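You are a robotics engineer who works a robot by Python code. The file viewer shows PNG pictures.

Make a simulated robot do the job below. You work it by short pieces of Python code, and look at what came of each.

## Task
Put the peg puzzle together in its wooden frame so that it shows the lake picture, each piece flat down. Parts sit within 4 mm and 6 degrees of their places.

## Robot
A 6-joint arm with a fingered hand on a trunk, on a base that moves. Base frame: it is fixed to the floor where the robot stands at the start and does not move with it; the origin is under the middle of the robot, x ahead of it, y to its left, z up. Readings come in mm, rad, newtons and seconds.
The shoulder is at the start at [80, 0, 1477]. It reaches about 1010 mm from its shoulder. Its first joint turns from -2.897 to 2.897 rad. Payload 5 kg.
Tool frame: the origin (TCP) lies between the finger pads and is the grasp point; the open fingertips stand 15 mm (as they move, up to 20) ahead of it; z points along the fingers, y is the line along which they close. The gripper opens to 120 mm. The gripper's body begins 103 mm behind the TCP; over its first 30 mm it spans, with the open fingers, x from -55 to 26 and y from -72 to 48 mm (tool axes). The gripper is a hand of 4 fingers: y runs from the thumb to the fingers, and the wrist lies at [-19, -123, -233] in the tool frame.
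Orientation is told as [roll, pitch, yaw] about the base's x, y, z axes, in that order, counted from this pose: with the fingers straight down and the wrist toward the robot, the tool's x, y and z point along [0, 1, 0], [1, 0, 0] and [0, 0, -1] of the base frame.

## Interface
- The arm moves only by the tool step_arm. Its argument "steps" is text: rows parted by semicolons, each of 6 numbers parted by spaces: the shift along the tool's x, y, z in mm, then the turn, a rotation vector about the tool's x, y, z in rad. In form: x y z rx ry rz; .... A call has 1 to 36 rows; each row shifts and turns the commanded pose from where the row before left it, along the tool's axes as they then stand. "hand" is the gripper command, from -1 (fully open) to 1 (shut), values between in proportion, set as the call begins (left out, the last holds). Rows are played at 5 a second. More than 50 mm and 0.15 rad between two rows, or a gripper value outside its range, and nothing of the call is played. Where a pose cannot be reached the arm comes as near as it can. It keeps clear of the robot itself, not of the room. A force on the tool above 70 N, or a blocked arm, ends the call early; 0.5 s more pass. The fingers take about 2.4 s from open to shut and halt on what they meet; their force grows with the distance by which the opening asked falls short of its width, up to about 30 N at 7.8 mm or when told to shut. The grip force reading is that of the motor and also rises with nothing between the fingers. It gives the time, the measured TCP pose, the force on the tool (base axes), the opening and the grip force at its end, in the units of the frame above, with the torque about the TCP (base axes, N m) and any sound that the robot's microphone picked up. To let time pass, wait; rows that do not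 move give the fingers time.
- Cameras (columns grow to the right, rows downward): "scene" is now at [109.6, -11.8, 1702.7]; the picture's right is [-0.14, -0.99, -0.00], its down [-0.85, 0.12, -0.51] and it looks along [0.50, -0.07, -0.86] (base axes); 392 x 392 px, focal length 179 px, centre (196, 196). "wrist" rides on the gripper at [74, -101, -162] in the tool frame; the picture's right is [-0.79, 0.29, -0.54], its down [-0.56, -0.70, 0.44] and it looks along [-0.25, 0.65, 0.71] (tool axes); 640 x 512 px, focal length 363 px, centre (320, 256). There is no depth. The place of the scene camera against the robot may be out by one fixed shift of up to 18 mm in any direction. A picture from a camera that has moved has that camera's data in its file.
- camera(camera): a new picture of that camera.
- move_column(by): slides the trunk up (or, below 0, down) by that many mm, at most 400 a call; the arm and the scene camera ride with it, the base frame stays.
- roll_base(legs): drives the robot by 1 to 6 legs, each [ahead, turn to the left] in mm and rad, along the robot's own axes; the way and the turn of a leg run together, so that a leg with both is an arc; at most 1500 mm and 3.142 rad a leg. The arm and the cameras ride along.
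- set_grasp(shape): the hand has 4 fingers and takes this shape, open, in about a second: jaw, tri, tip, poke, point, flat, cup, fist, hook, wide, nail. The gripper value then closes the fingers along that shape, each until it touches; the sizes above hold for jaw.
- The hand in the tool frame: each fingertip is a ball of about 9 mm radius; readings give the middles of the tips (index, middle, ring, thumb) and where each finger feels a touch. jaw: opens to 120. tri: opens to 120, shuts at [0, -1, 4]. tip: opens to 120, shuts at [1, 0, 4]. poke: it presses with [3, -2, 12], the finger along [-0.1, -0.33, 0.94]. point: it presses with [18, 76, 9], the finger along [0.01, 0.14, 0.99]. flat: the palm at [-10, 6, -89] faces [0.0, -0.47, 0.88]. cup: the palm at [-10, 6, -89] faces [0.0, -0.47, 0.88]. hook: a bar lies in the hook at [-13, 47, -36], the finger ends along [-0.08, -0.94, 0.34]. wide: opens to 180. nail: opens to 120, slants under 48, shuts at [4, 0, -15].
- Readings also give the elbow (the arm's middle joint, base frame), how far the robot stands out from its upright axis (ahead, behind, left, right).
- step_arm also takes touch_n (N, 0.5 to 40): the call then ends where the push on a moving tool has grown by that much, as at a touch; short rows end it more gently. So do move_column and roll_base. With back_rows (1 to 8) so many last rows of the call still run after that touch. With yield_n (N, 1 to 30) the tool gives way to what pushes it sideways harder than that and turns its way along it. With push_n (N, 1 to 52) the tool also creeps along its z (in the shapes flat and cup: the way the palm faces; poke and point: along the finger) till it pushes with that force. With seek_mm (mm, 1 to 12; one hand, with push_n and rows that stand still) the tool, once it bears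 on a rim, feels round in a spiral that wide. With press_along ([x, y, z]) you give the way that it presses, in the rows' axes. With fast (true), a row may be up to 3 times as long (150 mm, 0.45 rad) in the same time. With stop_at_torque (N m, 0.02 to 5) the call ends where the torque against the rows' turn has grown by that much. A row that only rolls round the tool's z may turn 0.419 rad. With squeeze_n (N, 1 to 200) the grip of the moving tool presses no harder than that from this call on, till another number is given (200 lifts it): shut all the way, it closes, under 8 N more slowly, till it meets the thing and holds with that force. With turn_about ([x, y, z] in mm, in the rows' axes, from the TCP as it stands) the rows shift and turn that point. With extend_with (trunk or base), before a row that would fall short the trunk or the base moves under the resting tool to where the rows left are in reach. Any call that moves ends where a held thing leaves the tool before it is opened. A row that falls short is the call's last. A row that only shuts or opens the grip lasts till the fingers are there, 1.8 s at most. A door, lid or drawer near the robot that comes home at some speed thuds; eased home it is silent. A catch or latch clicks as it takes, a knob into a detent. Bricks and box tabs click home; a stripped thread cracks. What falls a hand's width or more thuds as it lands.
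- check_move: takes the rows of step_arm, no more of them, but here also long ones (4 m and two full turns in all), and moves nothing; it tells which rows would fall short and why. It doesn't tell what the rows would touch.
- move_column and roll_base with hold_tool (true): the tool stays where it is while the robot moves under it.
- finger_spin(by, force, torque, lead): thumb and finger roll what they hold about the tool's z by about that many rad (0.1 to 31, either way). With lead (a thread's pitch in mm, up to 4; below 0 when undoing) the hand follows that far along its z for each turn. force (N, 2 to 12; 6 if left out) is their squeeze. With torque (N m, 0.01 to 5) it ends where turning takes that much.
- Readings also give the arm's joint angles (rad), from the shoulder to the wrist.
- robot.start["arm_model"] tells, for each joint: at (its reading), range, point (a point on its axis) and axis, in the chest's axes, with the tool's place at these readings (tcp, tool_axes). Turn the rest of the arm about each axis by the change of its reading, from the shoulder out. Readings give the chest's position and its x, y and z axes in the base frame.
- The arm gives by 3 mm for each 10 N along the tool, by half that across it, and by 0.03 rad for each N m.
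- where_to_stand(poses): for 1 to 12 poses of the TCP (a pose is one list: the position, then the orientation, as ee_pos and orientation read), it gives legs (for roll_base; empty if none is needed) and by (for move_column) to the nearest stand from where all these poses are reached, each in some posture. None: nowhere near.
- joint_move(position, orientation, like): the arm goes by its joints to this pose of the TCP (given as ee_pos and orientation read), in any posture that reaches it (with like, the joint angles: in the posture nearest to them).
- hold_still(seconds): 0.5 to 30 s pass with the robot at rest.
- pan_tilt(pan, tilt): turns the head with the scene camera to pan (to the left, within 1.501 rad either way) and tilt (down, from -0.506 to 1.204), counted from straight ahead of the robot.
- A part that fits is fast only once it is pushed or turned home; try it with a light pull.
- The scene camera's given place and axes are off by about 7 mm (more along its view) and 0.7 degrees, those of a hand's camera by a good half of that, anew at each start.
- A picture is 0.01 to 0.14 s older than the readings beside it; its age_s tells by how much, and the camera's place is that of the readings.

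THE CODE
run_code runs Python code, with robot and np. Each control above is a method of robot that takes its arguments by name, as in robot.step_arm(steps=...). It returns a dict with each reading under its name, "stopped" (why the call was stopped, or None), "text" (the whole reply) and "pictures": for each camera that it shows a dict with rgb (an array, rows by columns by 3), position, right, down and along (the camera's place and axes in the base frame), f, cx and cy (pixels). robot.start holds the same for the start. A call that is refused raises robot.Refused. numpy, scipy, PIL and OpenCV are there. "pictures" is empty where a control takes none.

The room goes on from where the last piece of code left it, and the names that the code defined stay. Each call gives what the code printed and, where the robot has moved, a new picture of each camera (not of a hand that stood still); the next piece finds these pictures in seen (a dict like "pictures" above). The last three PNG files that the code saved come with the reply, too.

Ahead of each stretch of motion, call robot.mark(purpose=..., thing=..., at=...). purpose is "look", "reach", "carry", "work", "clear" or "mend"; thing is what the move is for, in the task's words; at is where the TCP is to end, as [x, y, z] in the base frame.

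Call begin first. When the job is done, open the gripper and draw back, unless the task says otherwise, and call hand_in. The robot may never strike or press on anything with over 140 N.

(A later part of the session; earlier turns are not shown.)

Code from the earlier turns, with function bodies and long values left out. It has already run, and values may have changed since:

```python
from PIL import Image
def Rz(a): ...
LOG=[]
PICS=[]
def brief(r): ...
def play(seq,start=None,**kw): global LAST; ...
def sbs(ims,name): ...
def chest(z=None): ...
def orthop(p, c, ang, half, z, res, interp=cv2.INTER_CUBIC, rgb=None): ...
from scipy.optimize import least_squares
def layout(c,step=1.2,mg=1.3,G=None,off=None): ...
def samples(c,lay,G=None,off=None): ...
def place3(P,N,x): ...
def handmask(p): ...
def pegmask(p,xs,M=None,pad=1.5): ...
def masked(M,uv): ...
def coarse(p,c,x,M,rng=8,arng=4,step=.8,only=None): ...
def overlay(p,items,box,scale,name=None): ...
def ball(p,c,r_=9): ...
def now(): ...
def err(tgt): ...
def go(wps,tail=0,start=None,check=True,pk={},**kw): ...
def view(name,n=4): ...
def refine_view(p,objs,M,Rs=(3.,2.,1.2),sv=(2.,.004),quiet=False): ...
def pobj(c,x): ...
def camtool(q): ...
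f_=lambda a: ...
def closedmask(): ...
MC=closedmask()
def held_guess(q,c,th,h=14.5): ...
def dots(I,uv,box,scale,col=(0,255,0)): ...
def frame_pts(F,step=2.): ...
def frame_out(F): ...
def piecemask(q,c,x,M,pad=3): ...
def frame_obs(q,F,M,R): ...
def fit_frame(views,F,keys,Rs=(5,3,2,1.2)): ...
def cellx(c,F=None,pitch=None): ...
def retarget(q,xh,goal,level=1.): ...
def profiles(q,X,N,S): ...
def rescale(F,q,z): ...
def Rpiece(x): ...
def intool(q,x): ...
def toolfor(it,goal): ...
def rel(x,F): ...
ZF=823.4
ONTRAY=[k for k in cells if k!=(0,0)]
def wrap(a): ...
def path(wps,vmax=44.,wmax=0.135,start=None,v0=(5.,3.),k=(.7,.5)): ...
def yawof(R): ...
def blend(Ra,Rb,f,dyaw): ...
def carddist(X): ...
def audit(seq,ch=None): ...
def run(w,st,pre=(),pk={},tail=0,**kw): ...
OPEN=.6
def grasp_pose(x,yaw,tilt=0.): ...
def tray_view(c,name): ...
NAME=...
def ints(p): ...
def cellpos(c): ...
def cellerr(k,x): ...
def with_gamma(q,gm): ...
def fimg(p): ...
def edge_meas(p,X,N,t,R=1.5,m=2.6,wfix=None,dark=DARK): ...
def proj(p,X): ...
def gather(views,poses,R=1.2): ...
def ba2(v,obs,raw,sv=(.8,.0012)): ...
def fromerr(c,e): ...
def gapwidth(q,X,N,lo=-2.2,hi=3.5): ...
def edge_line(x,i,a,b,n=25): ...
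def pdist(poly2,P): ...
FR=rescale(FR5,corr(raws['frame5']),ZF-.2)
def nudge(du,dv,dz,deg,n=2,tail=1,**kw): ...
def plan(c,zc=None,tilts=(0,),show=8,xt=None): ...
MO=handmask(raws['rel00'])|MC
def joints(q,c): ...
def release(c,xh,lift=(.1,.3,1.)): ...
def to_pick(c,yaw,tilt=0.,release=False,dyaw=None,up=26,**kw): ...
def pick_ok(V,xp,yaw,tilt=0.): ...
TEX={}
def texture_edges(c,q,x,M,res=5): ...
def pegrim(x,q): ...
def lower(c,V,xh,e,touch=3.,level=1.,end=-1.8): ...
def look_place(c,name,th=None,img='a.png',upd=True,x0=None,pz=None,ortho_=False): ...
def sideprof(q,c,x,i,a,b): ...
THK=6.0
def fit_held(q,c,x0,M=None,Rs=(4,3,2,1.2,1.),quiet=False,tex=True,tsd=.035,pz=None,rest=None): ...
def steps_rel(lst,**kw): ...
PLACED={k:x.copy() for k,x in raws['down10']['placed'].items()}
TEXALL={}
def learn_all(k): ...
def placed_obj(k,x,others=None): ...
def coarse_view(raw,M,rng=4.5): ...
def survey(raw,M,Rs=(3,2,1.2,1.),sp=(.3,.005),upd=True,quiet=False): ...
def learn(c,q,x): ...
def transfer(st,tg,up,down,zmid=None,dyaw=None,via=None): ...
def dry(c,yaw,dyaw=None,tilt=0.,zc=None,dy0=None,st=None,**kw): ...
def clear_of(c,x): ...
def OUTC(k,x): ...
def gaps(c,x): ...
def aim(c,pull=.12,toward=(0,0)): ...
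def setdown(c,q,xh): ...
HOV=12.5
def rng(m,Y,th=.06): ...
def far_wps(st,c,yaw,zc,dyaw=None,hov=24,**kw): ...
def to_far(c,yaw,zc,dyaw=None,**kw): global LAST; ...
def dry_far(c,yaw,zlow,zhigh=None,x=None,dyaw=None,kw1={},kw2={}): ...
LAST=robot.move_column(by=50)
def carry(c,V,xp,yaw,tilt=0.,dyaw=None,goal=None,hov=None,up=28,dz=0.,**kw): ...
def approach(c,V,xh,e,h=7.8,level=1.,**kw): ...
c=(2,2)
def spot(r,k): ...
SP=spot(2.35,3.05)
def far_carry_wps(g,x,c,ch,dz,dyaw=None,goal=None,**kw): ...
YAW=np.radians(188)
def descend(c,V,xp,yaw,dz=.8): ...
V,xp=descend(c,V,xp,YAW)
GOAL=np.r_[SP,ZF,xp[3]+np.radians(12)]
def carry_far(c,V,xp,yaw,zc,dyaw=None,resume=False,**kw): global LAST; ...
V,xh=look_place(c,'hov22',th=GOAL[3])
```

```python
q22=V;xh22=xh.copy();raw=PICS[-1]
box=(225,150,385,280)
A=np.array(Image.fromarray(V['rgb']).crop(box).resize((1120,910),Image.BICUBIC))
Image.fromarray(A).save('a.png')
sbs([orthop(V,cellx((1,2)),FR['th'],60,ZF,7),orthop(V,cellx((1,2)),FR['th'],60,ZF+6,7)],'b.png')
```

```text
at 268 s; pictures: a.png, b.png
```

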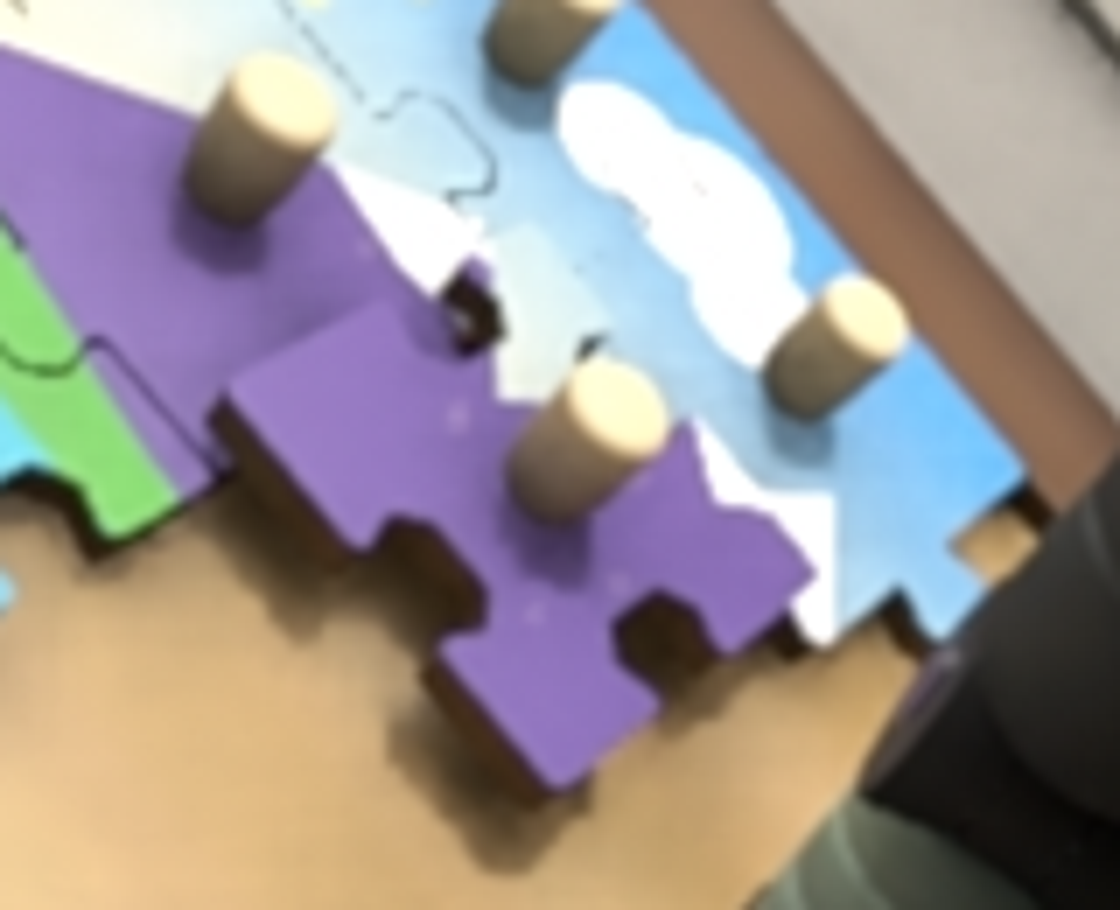

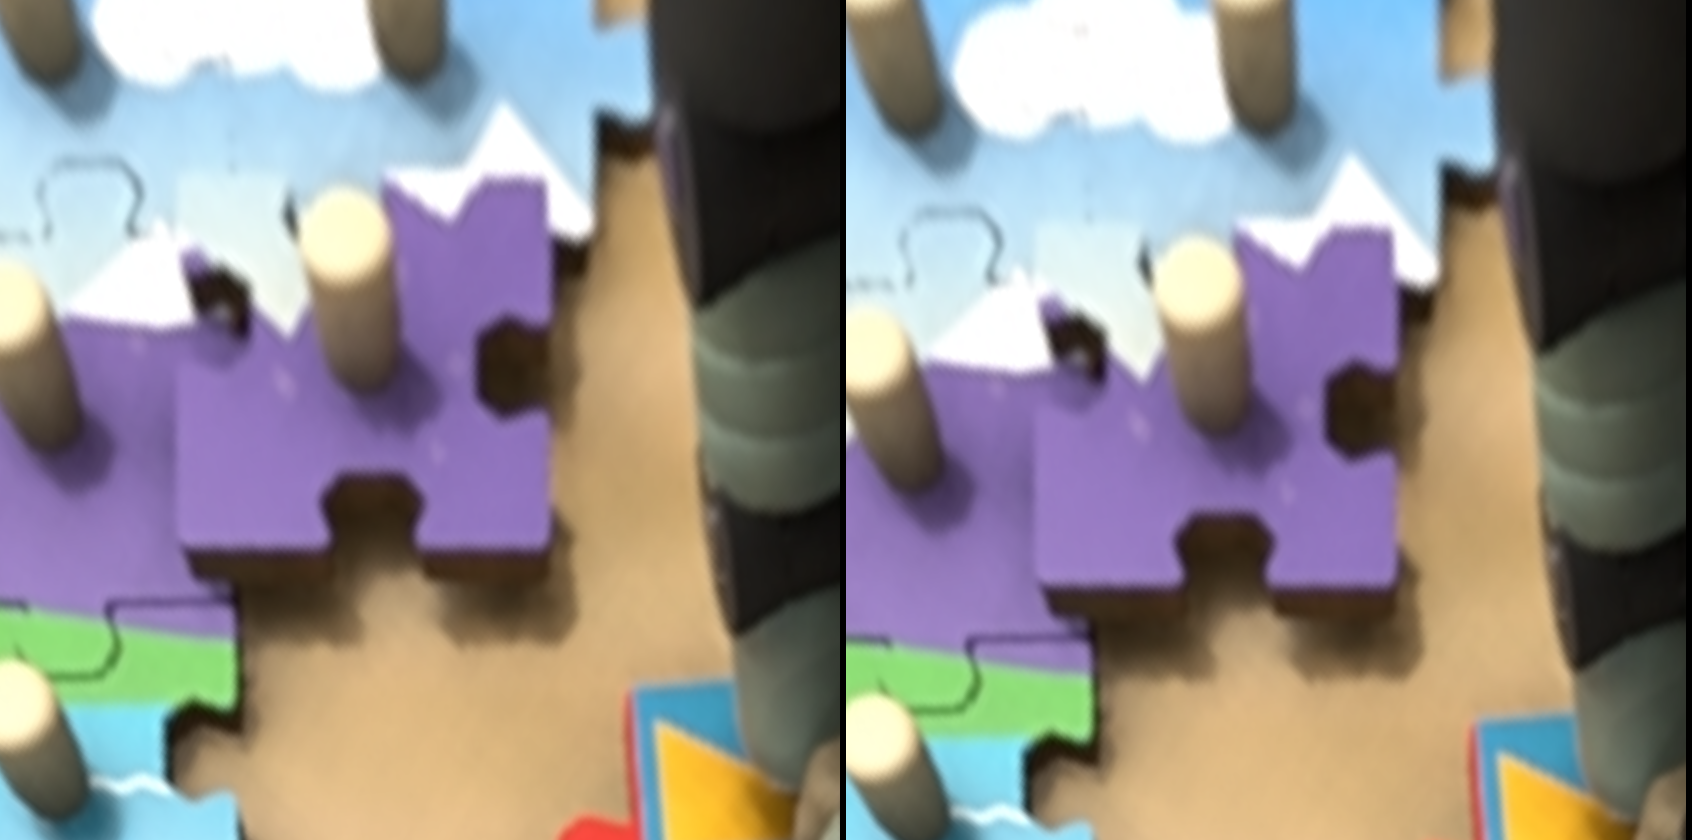

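```python
PL12=PLACED.pop((1,2))
seq=[]
for f,h in [(.4,12),(.8,7.5),(1,4),(1,1.8),(1,.3),(1,-.8),(1,-1.6)]:
    seq.append(retarget(V,xh,np.r_[xh[:2],ZF+h,xh[3]],f))
play(seq,start=camtool(V),touch_n=3.)
V,xh=look_place(c,'rest22',th=xh[3],img=None);print(xh[:2]-SP,xh[2]-ZF,np.degrees(xh[3:]))
X22=np.r_[xh[:2],ZF,xh[3]]
def fit_loose(q,k,x0,M,Rs=(3,2,1.2,1.),zs=.3,ts=.01):
    x=np.r_[x0[:4],0,0];z0=x[2];P,N,si,kn=samples(k,layout(k,.7,1.2));t=np.full(len(P),THK-.3);no=len(P)
    P=np.r_[P,TEX[k][0]];N=np.r_[N,TEX[k][1]];t=np.r_[t,np.zeros(len(TEX[k][0]))]
    for R in Rs:
        X,NN=place3(P,N,x);m=edge_meas(q,X,NN,t,R=R,dark=np.array([60,42,28.]));ok=m['ok']&~masked(M,m['uv'])&(m['sd']<.5)
        f=lambda xx:np.r_[((proj(q,place3(P[ok],None,xx)[0])-m['uv'][ok])*m['ni'][ok]).sum(1)/m['sd'][ok]/2,(xx[2]-z0)/zs,xx[4:]/ts]
        o=least_squares(f,x,loss='soft_l1',f_scale=.7,x_scale=[1,1,1,.03,.03,.03]);x=o.x
    print('loose',k,'n',ok.sum(),'rms %.2f'%np.sqrt(np.mean(np.minimum((o.fun[:-3]*m['sd'][ok]*2)**2,1))),cellerr(k,x),np.degrees(x[4:]));return x,m['uv'][ok]
k=(1,2);x0=fromerr(k,[-7,2.5,6,0]);M=pegmask(V,list(PLACED.values())+[x0],MC.copy())
x0=coarse(V,k,x0,M,rng=3,arng=3,step=.5)[1];X12,uv=fit_loose(V,k,x0,M)
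box=(225,150,385,280);Image.fromarray(dots(overlay(V,[],box,7),uv,box,7,(255,0,0))).save('a.png')
```

```text
t 269.9 pos [940.1, 357.2, 837.4] ori [0.0, -0.052, -2.821] F [0.2, -1.2, 1.8] open 5.8 grip 5.5 stopped None q [1.182, 0.803, 0.0, 0.944, 0.698, -1.677, -1.435] chestz 1304.2
dv [-0.392  1.817  0.035  0.51  -1.408 -0.002] frame {2: (62, -0.37), 3: (29, -0.07), 4: (76, -0.41), 5: (85, -0.28), 6: (57, 0.04), 7: (32, 0.16)}
   (0, 0) n 297 rms 0.31 off [-0.762 -0.06   0.194] moved [-0.057 -0.063]
   (0, 1) n 123 rms 0.30 off [-0.805  0.727  0.407] moved [-0.056 -0.173]
   (1, 0) n 244 rms 0.24 off [-0.584 -0.706  0.578] moved [-0.005 -0.025]
   (2, 0) n 360 rms 0.20 off [-0.091 -0.995 -0.305] moved [-0.014 -0.039]
   (3, 0) n 258 rms 0.30 off [-0.818 -1.356  0.323] moved [ 0.02  -0.015]
   (1, 1) n 138 rms 0.29 off [-0.33  -0.025 -0.546] moved [-0.154  0.387]
   (2, 1) n 242 rms 0.23 off [-0.03  -0.422  0.743] moved [-0.04  -0.019]
   (3, 1) n 269 rms 0.24 off [ 0.276 -0.824  0.902] moved [ 0.012 -0.063]
   (0, 2) n 206 rms 0.32 off [-1.175  0.698 -0.001] moved [-0.068 -0.002]
held n 137 105 rms px 0.18 tilt [0.617 0.027] sd [0.266 0.047 0.391] [0.141 0.327 0.213]
HELD off [ 56.325 -19.989  -0.38  -84.586] in tool [ 0.102 -1.945 13.756]
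[1.852 1.657] -0.38041466719550954 [3.264 0.617 0.027]
loose (1, 2) n 311 rms 0.27 [-7.307  3.168  5.46  -0.194] [0.146 0.615]
at 270 s; pictures: scene, wrist, a.png
```

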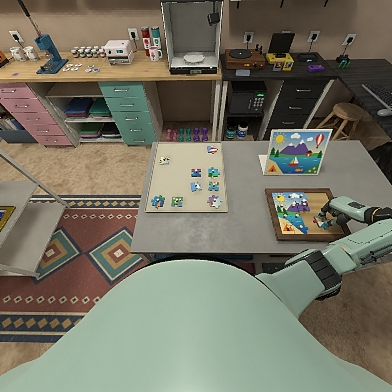

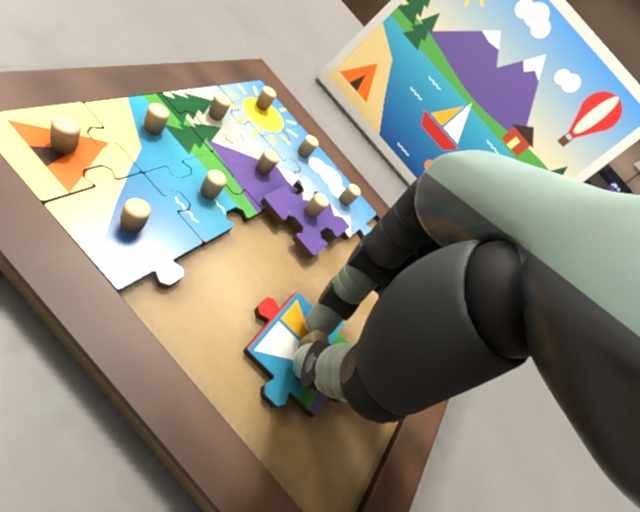

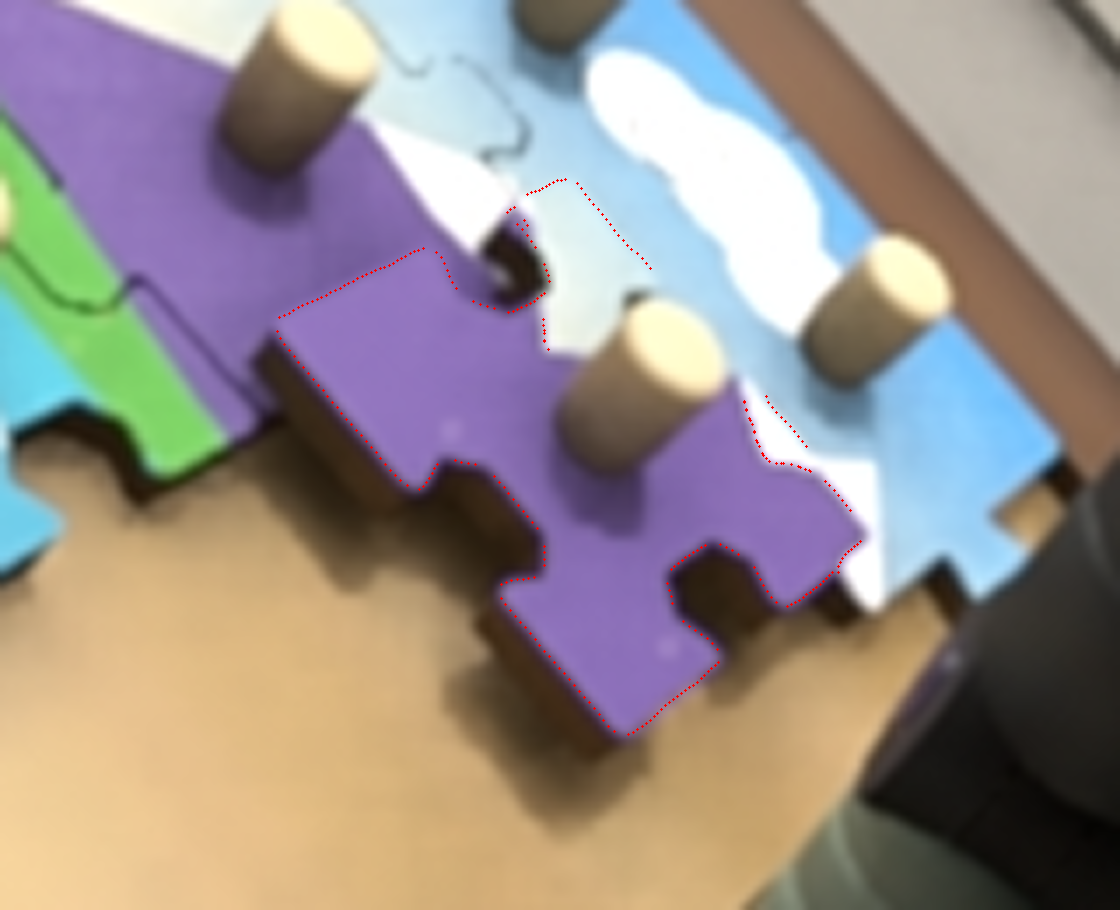

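```python
OPEN=0.55
def go_pick(x,yaw,name,purpose="reach",up=42,down=28,dz=1.0,dyaw=None,release=True,**kw):
    st=now();tg=grasp_pose(x,yaw);tg=(tg[0]+[0,0,dz],tg[1]);robot.mark(purpose=purpose,thing=name,at=ints(tg[0]))
    pre=[(st[0]+[0,0,h],st[1]) for h in(.05,.1,.3,.8)] if release else []
    kw.setdefault('zmid',max(st[0][2]+up,tg[0][2]+down)+5)
    run(transfer(st,tg,up,down,dyaw=dyaw,**kw),st,pre=pre,pk=dict(v0=(4.,3.),k=(.55,.5)),hand=OPEN)
def frame_view(k,x0,name,loose={}):
    V=view(name,6);raw=PICS[-1];M=handmask(V)|MO
    M=pegmask(V,list(PLACED.values())+[x0]+list(loose.values()),M.copy());Ms=piecemask(V,k,x0,M.copy())
    for j,x in loose.items(): Ms=piecemask(V,j,x,Ms)
    raw['M']=Ms;q,uv=survey(raw,Ms);raw['q']=q
    x,uv2=fit_loose(q,k,x0,M,Rs=(4,3,2,1.2,1.));tp,tR=camtool(q);print('peg in tool',tR.T@(x[:3]-tp))
    box=(200,250,390,450);Image.fromarray(dots(overlay(q,[],box,4.5),np.r_[uv,uv2],box,4.5,(255,0,0))).save('a.png')
    return q,x[:4]
c=(1,2);YAW=np.radians(132)
go_pick(X12,YAW,NAME[c],purpose="mend",up=38,down=26)
V,xp=frame_view(c,X12[:4],'re12',{(2,2):X22});print(pick_ok(V,xp,YAW))
```

```text
rows 21 margin 0.23 q5 1.74 D 701 elbow z 956 card 154 max dq 0.15
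t 275.6 pos [865.4, 297.8, 842.1] ori [0.005, -0.002, 2.307] F [0.6, -0.3, -0.1] open 25.1 grip 0.1 stopped None q [0.876, 0.464, 0.0, 1.59, 0.044, -1.4, -0.068] chestz 1304.2
err [ 0.945  1.102 -2.336 -2.534  5.919  3.178] lean [0.0005, 0.0119]
dv [ 0.219 -0.824 -0.469 -1.199 -2.423 -3.633] frame {0: (33, 0.32), 2: (20, -0.23), 3: (25, -0.38), 4: (119, -0.2), 6: (6, 0.16), 7: (30, 0.79)}
   (0, 0) n 340 rms 0.32 off [-0.661 -0.219  0.186] moved [0.162 0.095]
   (0, 1) n 199 rms 0.33 off [-0.889  0.523  0.382] moved [ 0.201 -0.092]
   (1, 0) n 274 rms 0.32 off [-0.576 -0.28   0.474] moved [-0.425  0.024]
   (2, 0) n 111 rms 0.27 off [-0.063 -0.704 -0.449] moved [-0.29   0.039]
   (1, 1) n 145 rms 0.36 off [-0.916  0.333  0.133] moved [-0.38  -0.573]
   (2, 1) n 182 rms 0.27 off [-0.028 -0.249  0.98 ] moved [-0.172  0.009]
   (0, 2) n 256 rms 0.19 off [-1.33   0.757  0.208] moved [-0.065 -0.153]
loose (1, 2) n 173 rms 0.32 [-6.489  3.51   4.616  1.464] [-0.36   2.399]
peg in tool [ 1.411 -0.475 14.399]
grasp correction [-0.833  0.057 -0.091]
True
at 276 s; pictures: scene, wrist, a.png
```

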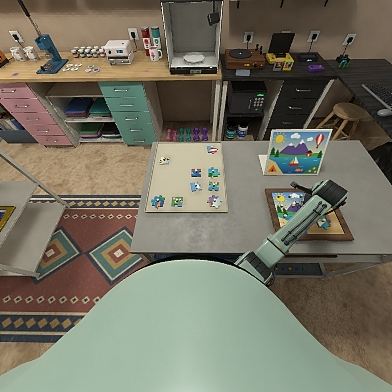

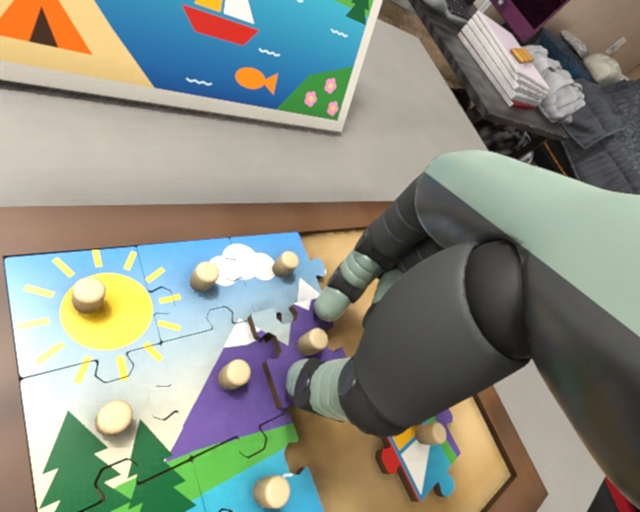

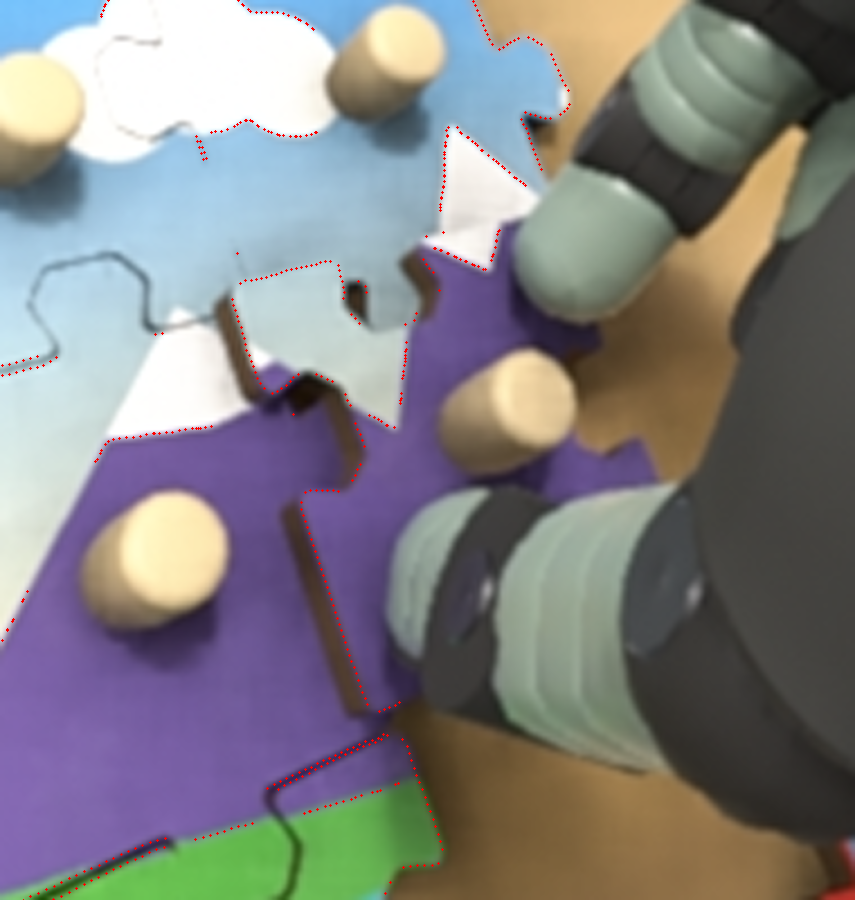

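```python
learn(c,V,xp);e=aim(c)
st=camtool(V);g=grasp_pose(xp,YAW);it=(g[1].T@(xp[:3]-g[0])-[0,0,.7],g[1].T@Rz(xp[3]))
gx=fromerr(c,[e[0],e[1],10,e[3]]);tg=toolfor(it,gx)
robot.mark(purpose="mend",thing=NAME[c],at=ints(tg[0]-[0,0,10]))
up=(np.r_[g[0][:2],tg[0][2]],g[1])
play([g]*4+path([up,tg],start=g,v0=(2.,1.5),k=(.6,.6)),start=st,hand=1,squeeze_n=10)
V,xh=look_place(c,'hov12c');e=aim(c)
```

```text
texture points 38 15
aim [-0.95   0.686  0.     0.519] {(0, 1): 0.74, (1, 1): 0.3, (2, 1): 0.82, (0, 2): 0.28}
t 277.6 pos [869.2, 304.4, 848.2] ori [-0.004, 0.001, 2.284] F [-0.6, -0.4, 0.0] open 4.7 grip 10.2 stopped None q [0.876, 0.475, 0.0, 1.59, 0.021, -1.41, -0.049] chestz 1304.1
dv [ 0.581 -0.987  0.971  0.741 -1.39  -4.109] frame {0: (41, 0.29), 2: (23, -0.23), 3: (27, -0.4), 4: (117, -0.04), 6: (10, 0.13), 7: (32, 0.76)}
   (0, 0) n 297 rms 0.38 off [-0.689 -0.081  0.16 ] moved [-0.139 -0.022]
   (0, 1) n 220 rms 0.23 off [-0.961  0.663  0.412] moved [-0.143 -0.066]
   (1, 0) n 267 rms 0.19 off [-0.681 -0.251  0.546] moved [-0.033 -0.104]
   (2, 0) n 97 rms 0.28 off [-0.128 -0.726 -0.468] moved [ 0.02  -0.065]
   (1, 1) n 208 rms 0.22 off [-0.962  0.381  0.324] moved [-0.049 -0.044]
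   (2, 1) n 181 rms 0.26 off [-0.051 -0.272  0.931] moved [ 0.022 -0.024]
   (0, 2) n 272 rms 0.28 off [-1.327  0.867  0.179] moved [-0.11   0.007]
held n 172 33 rms px 0.33 tilt [-2.158 -2.547] sd [0.043 0.204 0.289] [0.129 0.427 0.284]
HELD off [-0.937 -0.036 10.658  5.814] in tool [ 0.129 -1.293 13.672]
aim [-1.014  0.728  0.     0.547] {(0, 1): 0.87, (1, 1): 0.35, (2, 1): 0.87, (0, 2): 0.31}
at 278 s; pictures: scene, wrist, a.png
```

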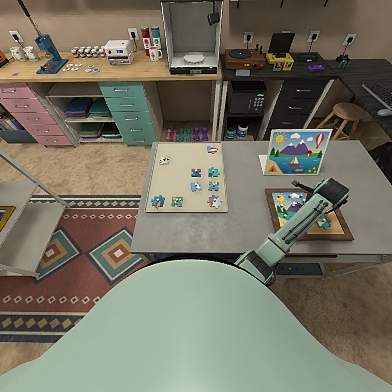

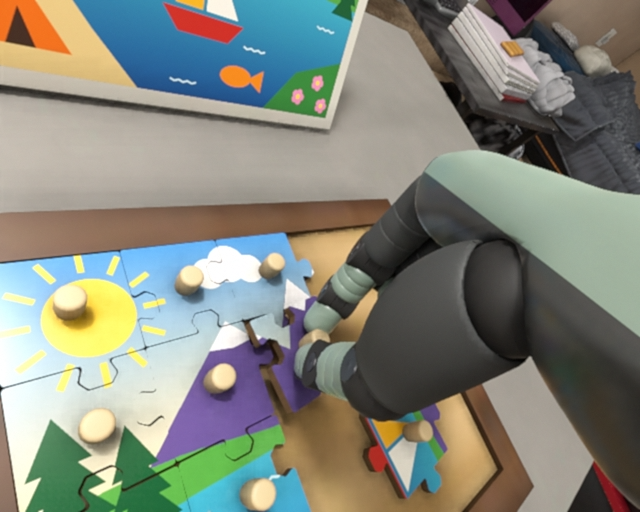

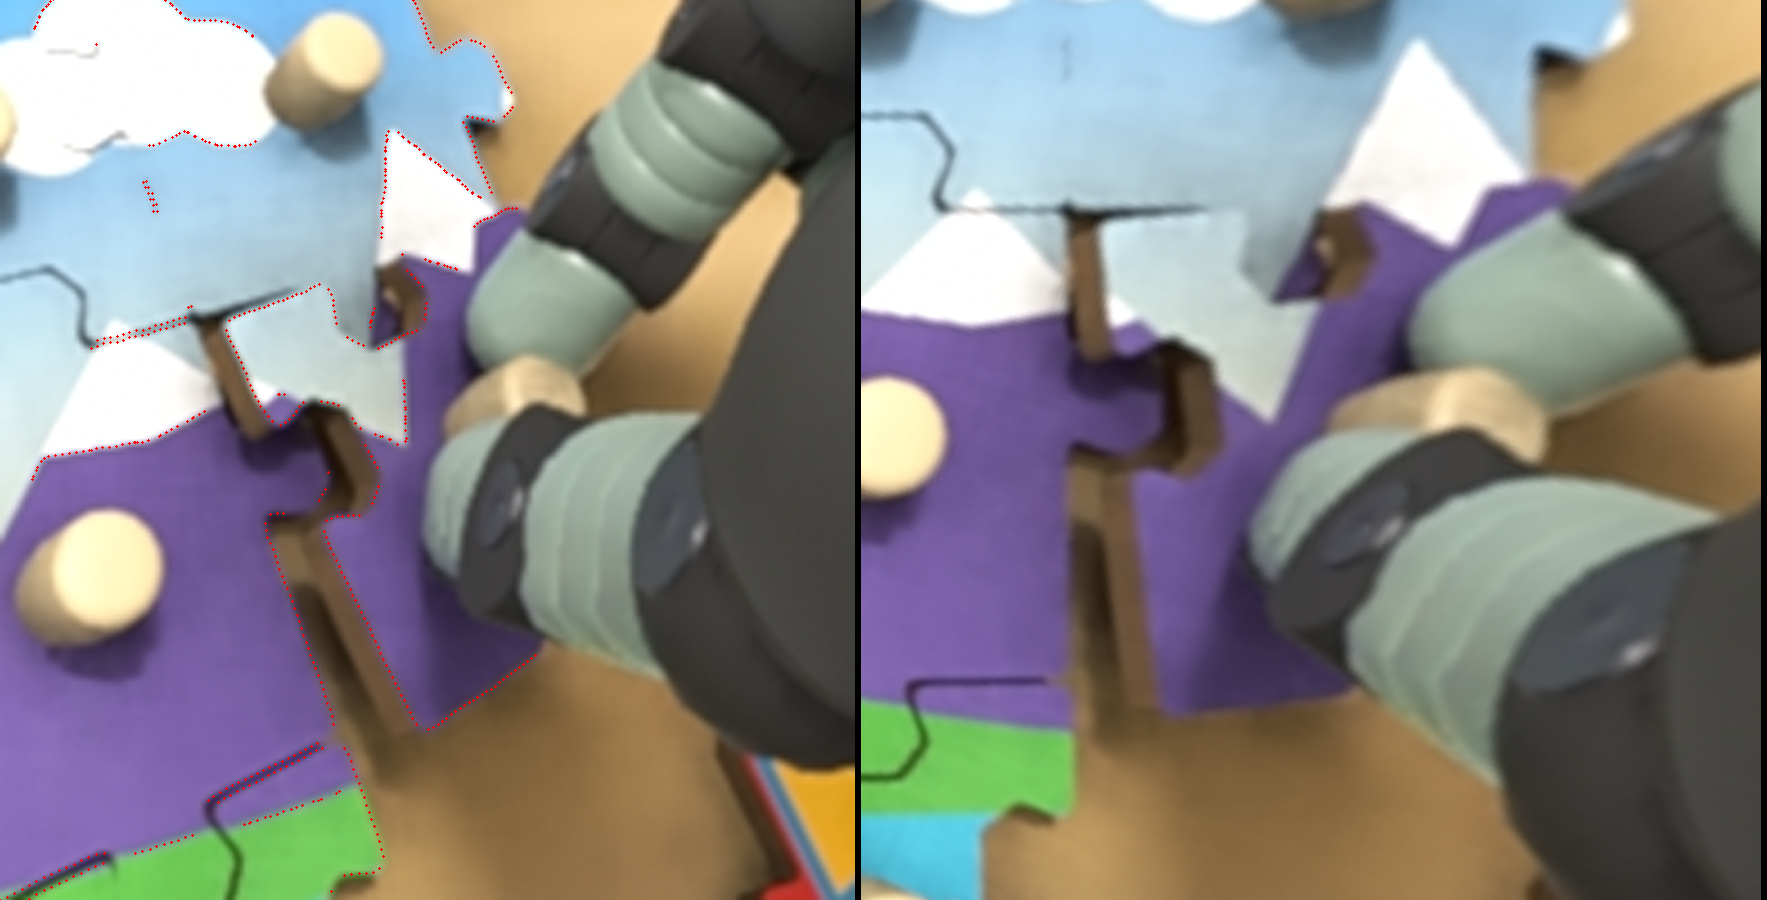

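```python
e=np.array([-0.9,0.5,0,0.4]);approach(c,V,xh,e); V,xh=look_place(c,'low12c'); e=aim(c)
```

```text
t 278.9 pos [868.0, 302.8, 844.5] ori [0.009, -0.06, 2.189] F [0.6, -0.6, -0.2] open 4.7 grip 10.3 stopped None q [0.857, 0.428, 0.0, 1.632, -0.04, -1.346, 0.059] chestz 1304.1
dv [-0.015 -0.849  0.185 -0.033 -1.601 -0.87 ] frame {0: (50, 0.25), 2: (34, -0.15), 3: (24, -0.02), 4: (113, 0.13), 6: (23, -0.02), 7: (33, 0.31)}
   (0, 0) n 292 rms 0.40 off [-0.776 -0.003  0.28 ] moved [-0.081 -0.084]
   (0, 1) n 214 rms 0.22 off [-0.9    0.728  0.369] moved [-0.062  0.063]
   (1, 0) n 225 rms 0.19 off [-0.691 -0.209  0.5  ] moved [-0.042 -0.008]
   (2, 0) n 33 rms 0.28 off [-0.141 -0.777 -0.503] moved [ 0.051 -0.015]
   (1, 1) n 171 rms 0.26 off [-1.028  0.396  0.301] moved [-0.018 -0.065]
   (2, 1) n 169 rms 0.26 off [-0.144 -0.268  0.854] moved [-0.007 -0.092]
   (0, 2) n 266 rms 0.24 off [-1.24   0.918  0.102] moved [-0.049  0.089]
held n 171 45 rms px 0.34 tilt [-2.263  1.145] sd [0.042 0.2   0.272] [0.138 0.294 0.275]
HELD off [-1.639  0.991  7.274 -0.293] in tool [ 0.809 -1.698 13.739]
aim [-1.095  0.64   0.     0.232] {(0, 1): 0.86, (1, 1): 0.38, (2, 1): 0.92, (0, 2): 0.29}
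at 279 s; pictures: scene, wrist, a.png
```

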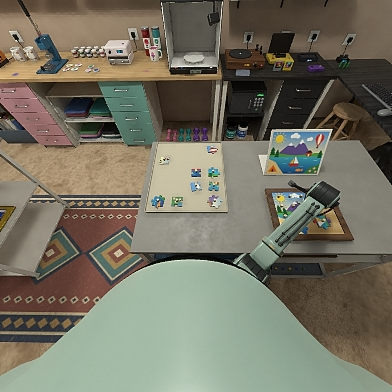

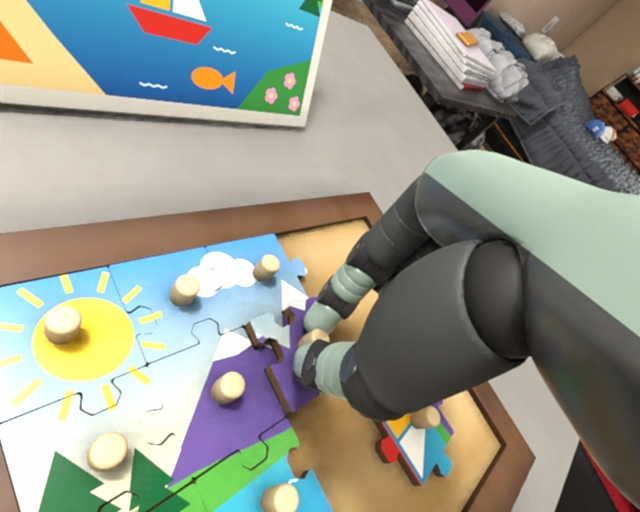

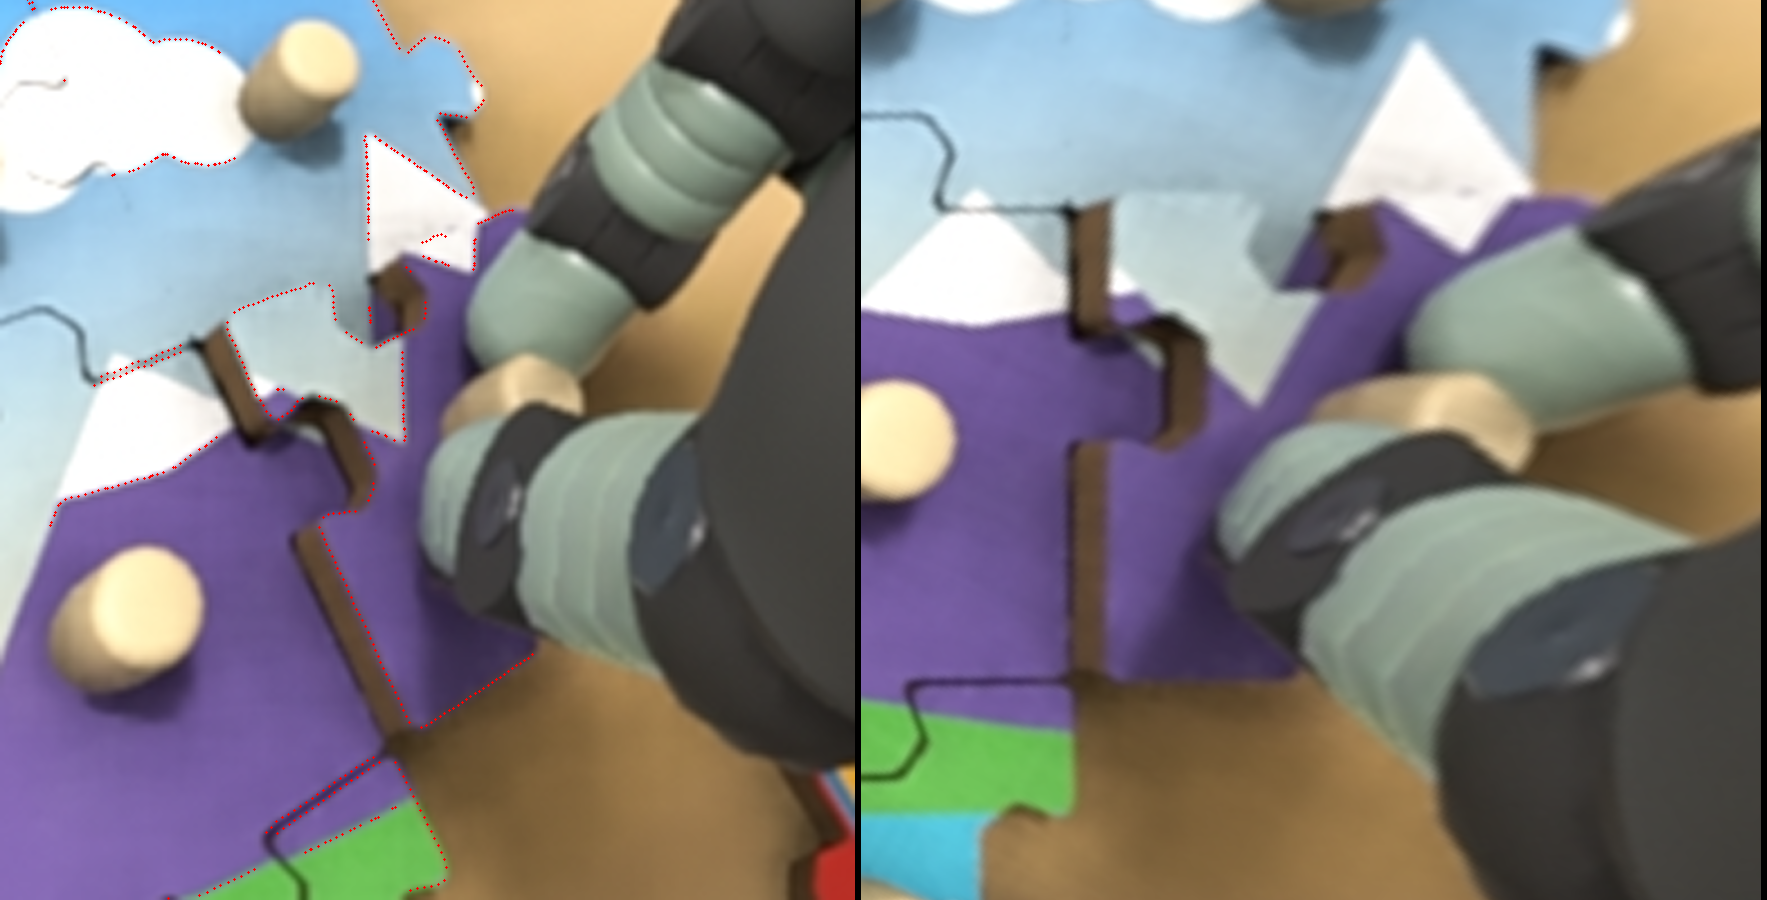

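```python
P_,N_=TEX[c];print(len(P_))
for nm in ('hov12c','low12c'):
    raw=[p for p in PICS if p['name']==nm][0];q=raw['q']
    for tex in (False,):
        x,uv=fit_held(q,c,np.r_[raw['xh'][:4],0,0],Rs=(2,1.2,1.),tex=tex);print(nm,cellerr(c,x),intool(q,x)[0])
raw=[p for p in PICS if p['name']=='rest22'][0];q=raw['q']
Pn,Nn=texture_edges(c,q,X12,pegmask(q,[X12],MC.copy()));print(len(Pn))
TEXALL[c]=TEX[c]=(Pn,Nn)
for nm in ('hov12c','low12c'):
    raw=[p for p in PICS if p['name']==nm][0];q=raw['q']
    x,uv=fit_held(q,c,np.r_[raw['xh'][:4],0,0],Rs=(2,1.2,1.));print(nm,cellerr(c,x),intool(q,x)[0])
box=(220,280,350,430);Image.fromarray(dots(dots(overlay(q,[],box,7),uv,box,7,(255,0,0)),proj(q,place3(samples(c,layout(c,.7,1.2))[0],None,x)[0]),box,7,(0,255,0))).save('a.png')
```

```text
53
held n 173 0 rms px 0.26 tilt [-1.579 -2.93 ] sd [0.045 0.206 0.308] [0.134 0.505 0.303]
hov12c [-0.891 -0.085 10.886  5.633] [ 0.061 -1.294 13.445]
held n 178 0 rms px 0.25 tilt [-0.116  0.066] sd [0.048 0.207 0.304] [0.157 0.473 0.334]
low12c [-1.377  0.827  7.856 -0.886] [ 0.525 -1.557 13.161]
40
held n 171 14 rms px 0.29 tilt [-0.553 -2.986] sd [0.047 0.211 0.321] [0.142 0.524 0.321]
hov12c [-0.783 -0.063 11.144  5.609] [ 0.002 -1.201 13.186]
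held n 175 12 rms px 0.27 tilt [0.391 0.082] sd [0.049 0.208 0.301] [0.158 0.452 0.333]
low12c [-1.321  0.842  7.985 -0.846] [ 0.503 -1.496 13.035]
at 279 s; pictures: a.png
```

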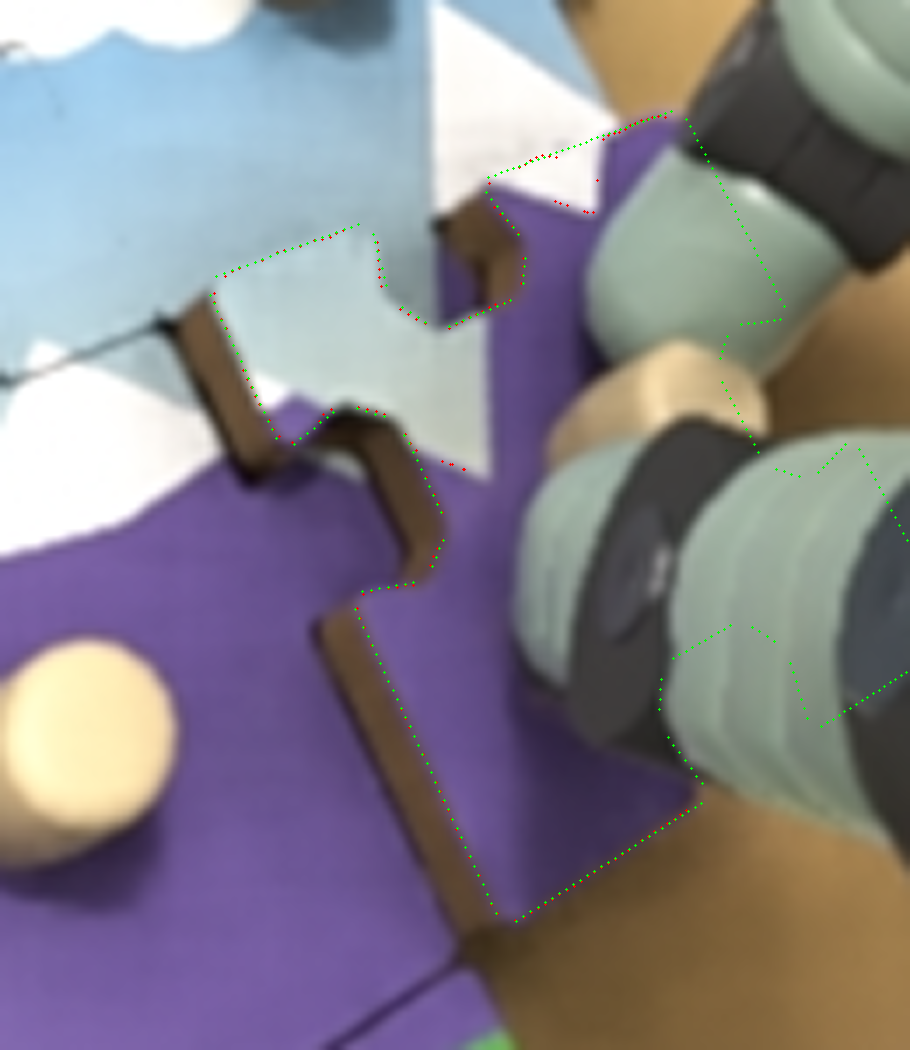

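```python
xh=x;e=np.array([-0.95,0.55,0,0.1]);lower(c,V,xh,e,level=0); V,xh=look_place(c,'down12c')
```

```text
t 280.6 pos [868.1, 304.4, 841.2] ori [0.011, -0.058, 2.197] F [-0.5, -0.7, 1.7] open 4.8 grip 9.6 stopped stopped in row 6: the force on the tool changed by as much as was asked; the commanded pose now lies on the row's line, as far along as the tool got q [0.86, 0.428, 0.0, 1.623, -0.031, -1.339, 0.047] chestz 1304.1
of 8 rows
dv [ 0.157  1.013  0.51  -0.879 -1.621 -2.072] frame {0: (50, 0.23), 2: (33, -0.2), 3: (24, -0.12), 4: (113, 0.18), 6: (22, 0.06), 7: (33, 0.41)}
   (0, 0) n 283 rms 0.40 off [-0.814  0.032  0.289] moved [-0.036 -0.037]
   (0, 1) n 219 rms 0.25 off [-0.942  0.772  0.331] moved [-0.045 -0.04 ]
   (1, 0) n 222 rms 0.22 off [-0.764 -0.162  0.471] moved [-0.05  -0.072]
   (2, 0) n 35 rms 0.39 off [-0.219 -0.77  -0.476] moved [-0.01  -0.078]
   (1, 1) n 175 rms 0.27 off [-1.009  0.44   0.345] moved [-0.043  0.02 ]
   (2, 1) n 170 rms 0.27 off [-0.187 -0.243  0.902] moved [-0.027 -0.043]
   (0, 2) n 278 rms 0.24 off [-1.179  0.995  0.155] moved [-0.074  0.064]
held n 171 14 rms px 0.32 tilt [ 0.58  -0.145] sd [0.054 0.216 0.329] [0.166 0.453 0.364]
HELD off [-0.576  1.137  5.622 -3.934] in tool [ 0.955 -1.351 13.144]
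at 281 s; pictures: scene, wrist, a.png
```

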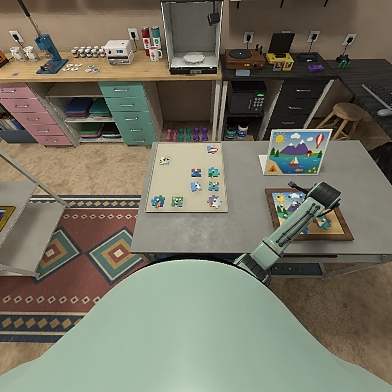

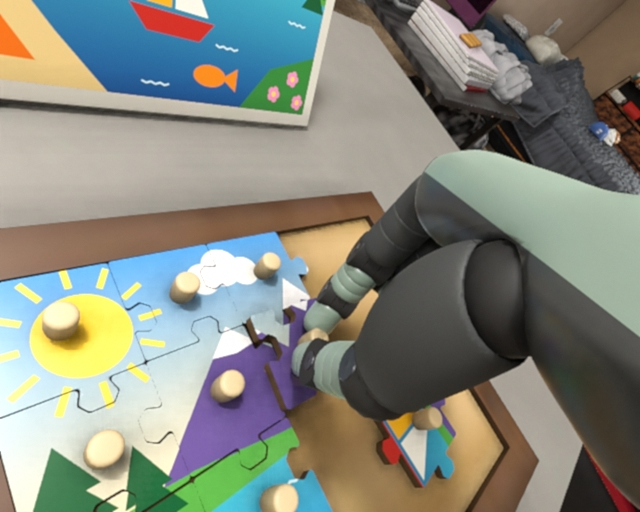

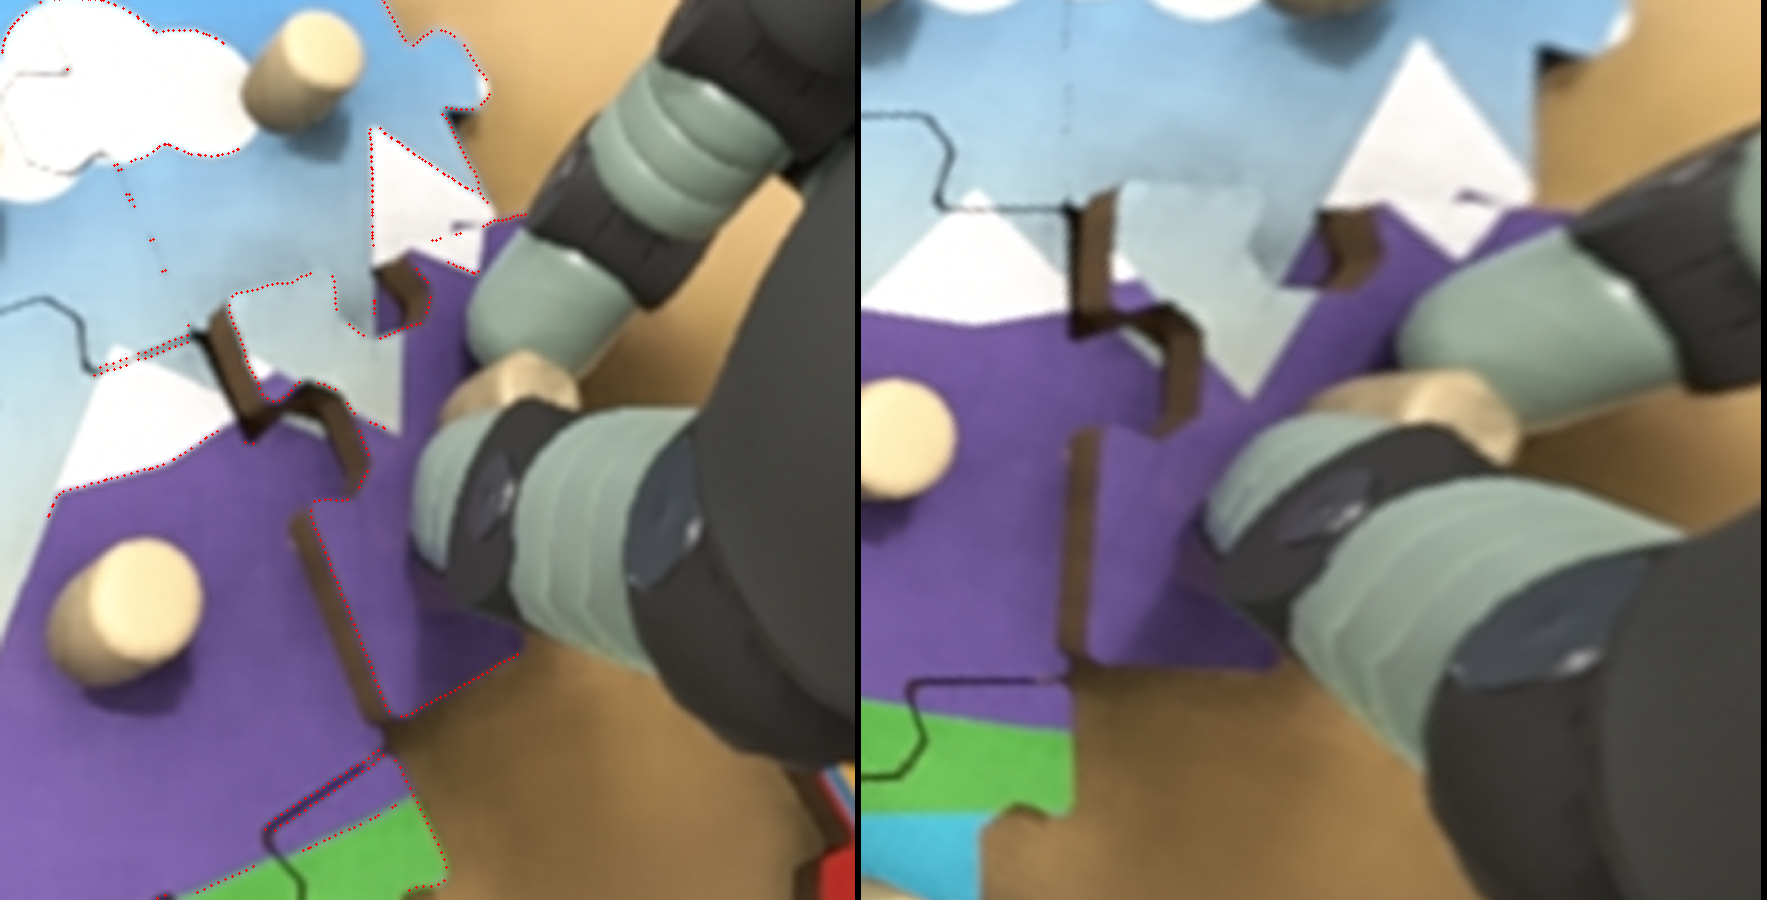

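```python
print(LAST['fingertips'],LOG[-2]['fingertips'])
approach(c,V,xh,e,h=6.9,level=0); V,xh=look_place(c,'low12d')
```

```text
[[3.1, 11.0, 5.3], [-11.1, -2.7, -69.8], [-33.2, -4.8, -78.2], [1.8, -14.0, 2.5]] [[3.1, 11.0, 5.3], [-11.1, -2.7, -69.8], [-33.2, -4.8, -78.2], [0.4, -13.9, 3.2]]
t 282.0 pos [869.5, 303.2, 843.7] ori [0.008, -0.061, 2.273] F [0.5, -0.2, 0.1] open 4.8 grip 9.9 stopped None q [0.88, 0.429, 0.0, 1.625, 0.03, -1.34, -0.038] chestz 1304.1
dv [-0.222 -0.539  0.568 -0.185 -1.63  -1.954] frame {0: (46, 0.13), 2: (24, -0.17), 3: (27, -0.2), 4: (116, 0.15), 6: (11, 0.05), 7: (33, 0.56)}
   (0, 0) n 308 rms 0.38 off [-0.853  0.04   0.282] moved [-0.009 -0.038]
   (0, 1) n 220 rms 0.26 off [-0.975  0.776  0.346] moved [-0.006 -0.033]
   (1, 0) n 250 rms 0.21 off [-0.795 -0.151  0.489] moved [-0.013 -0.03 ]
   (2, 0) n 86 rms 0.39 off [-0.256 -0.67  -0.503] moved [-0.101 -0.033]
   (1, 1) n 167 rms 0.26 off [-1.087  0.466  0.317] moved [-0.029 -0.077]
   (2, 1) n 175 rms 0.28 off [-0.148 -0.225  0.915] moved [-0.016  0.04 ]
   (0, 2) n 275 rms 0.23 off [-1.245  0.997  0.158] moved [-0.005 -0.065]
held n 169 13 rms px 0.31 tilt [ 1.015 -0.12 ] sd [0.064 0.227 0.345] [0.179 0.496 0.368]
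HELD off [-1.285  0.595  6.654 -0.39 ] in tool [ 0.973 -1.347 13.14 ]
at 282 s; pictures: scene, wrist, a.png
```

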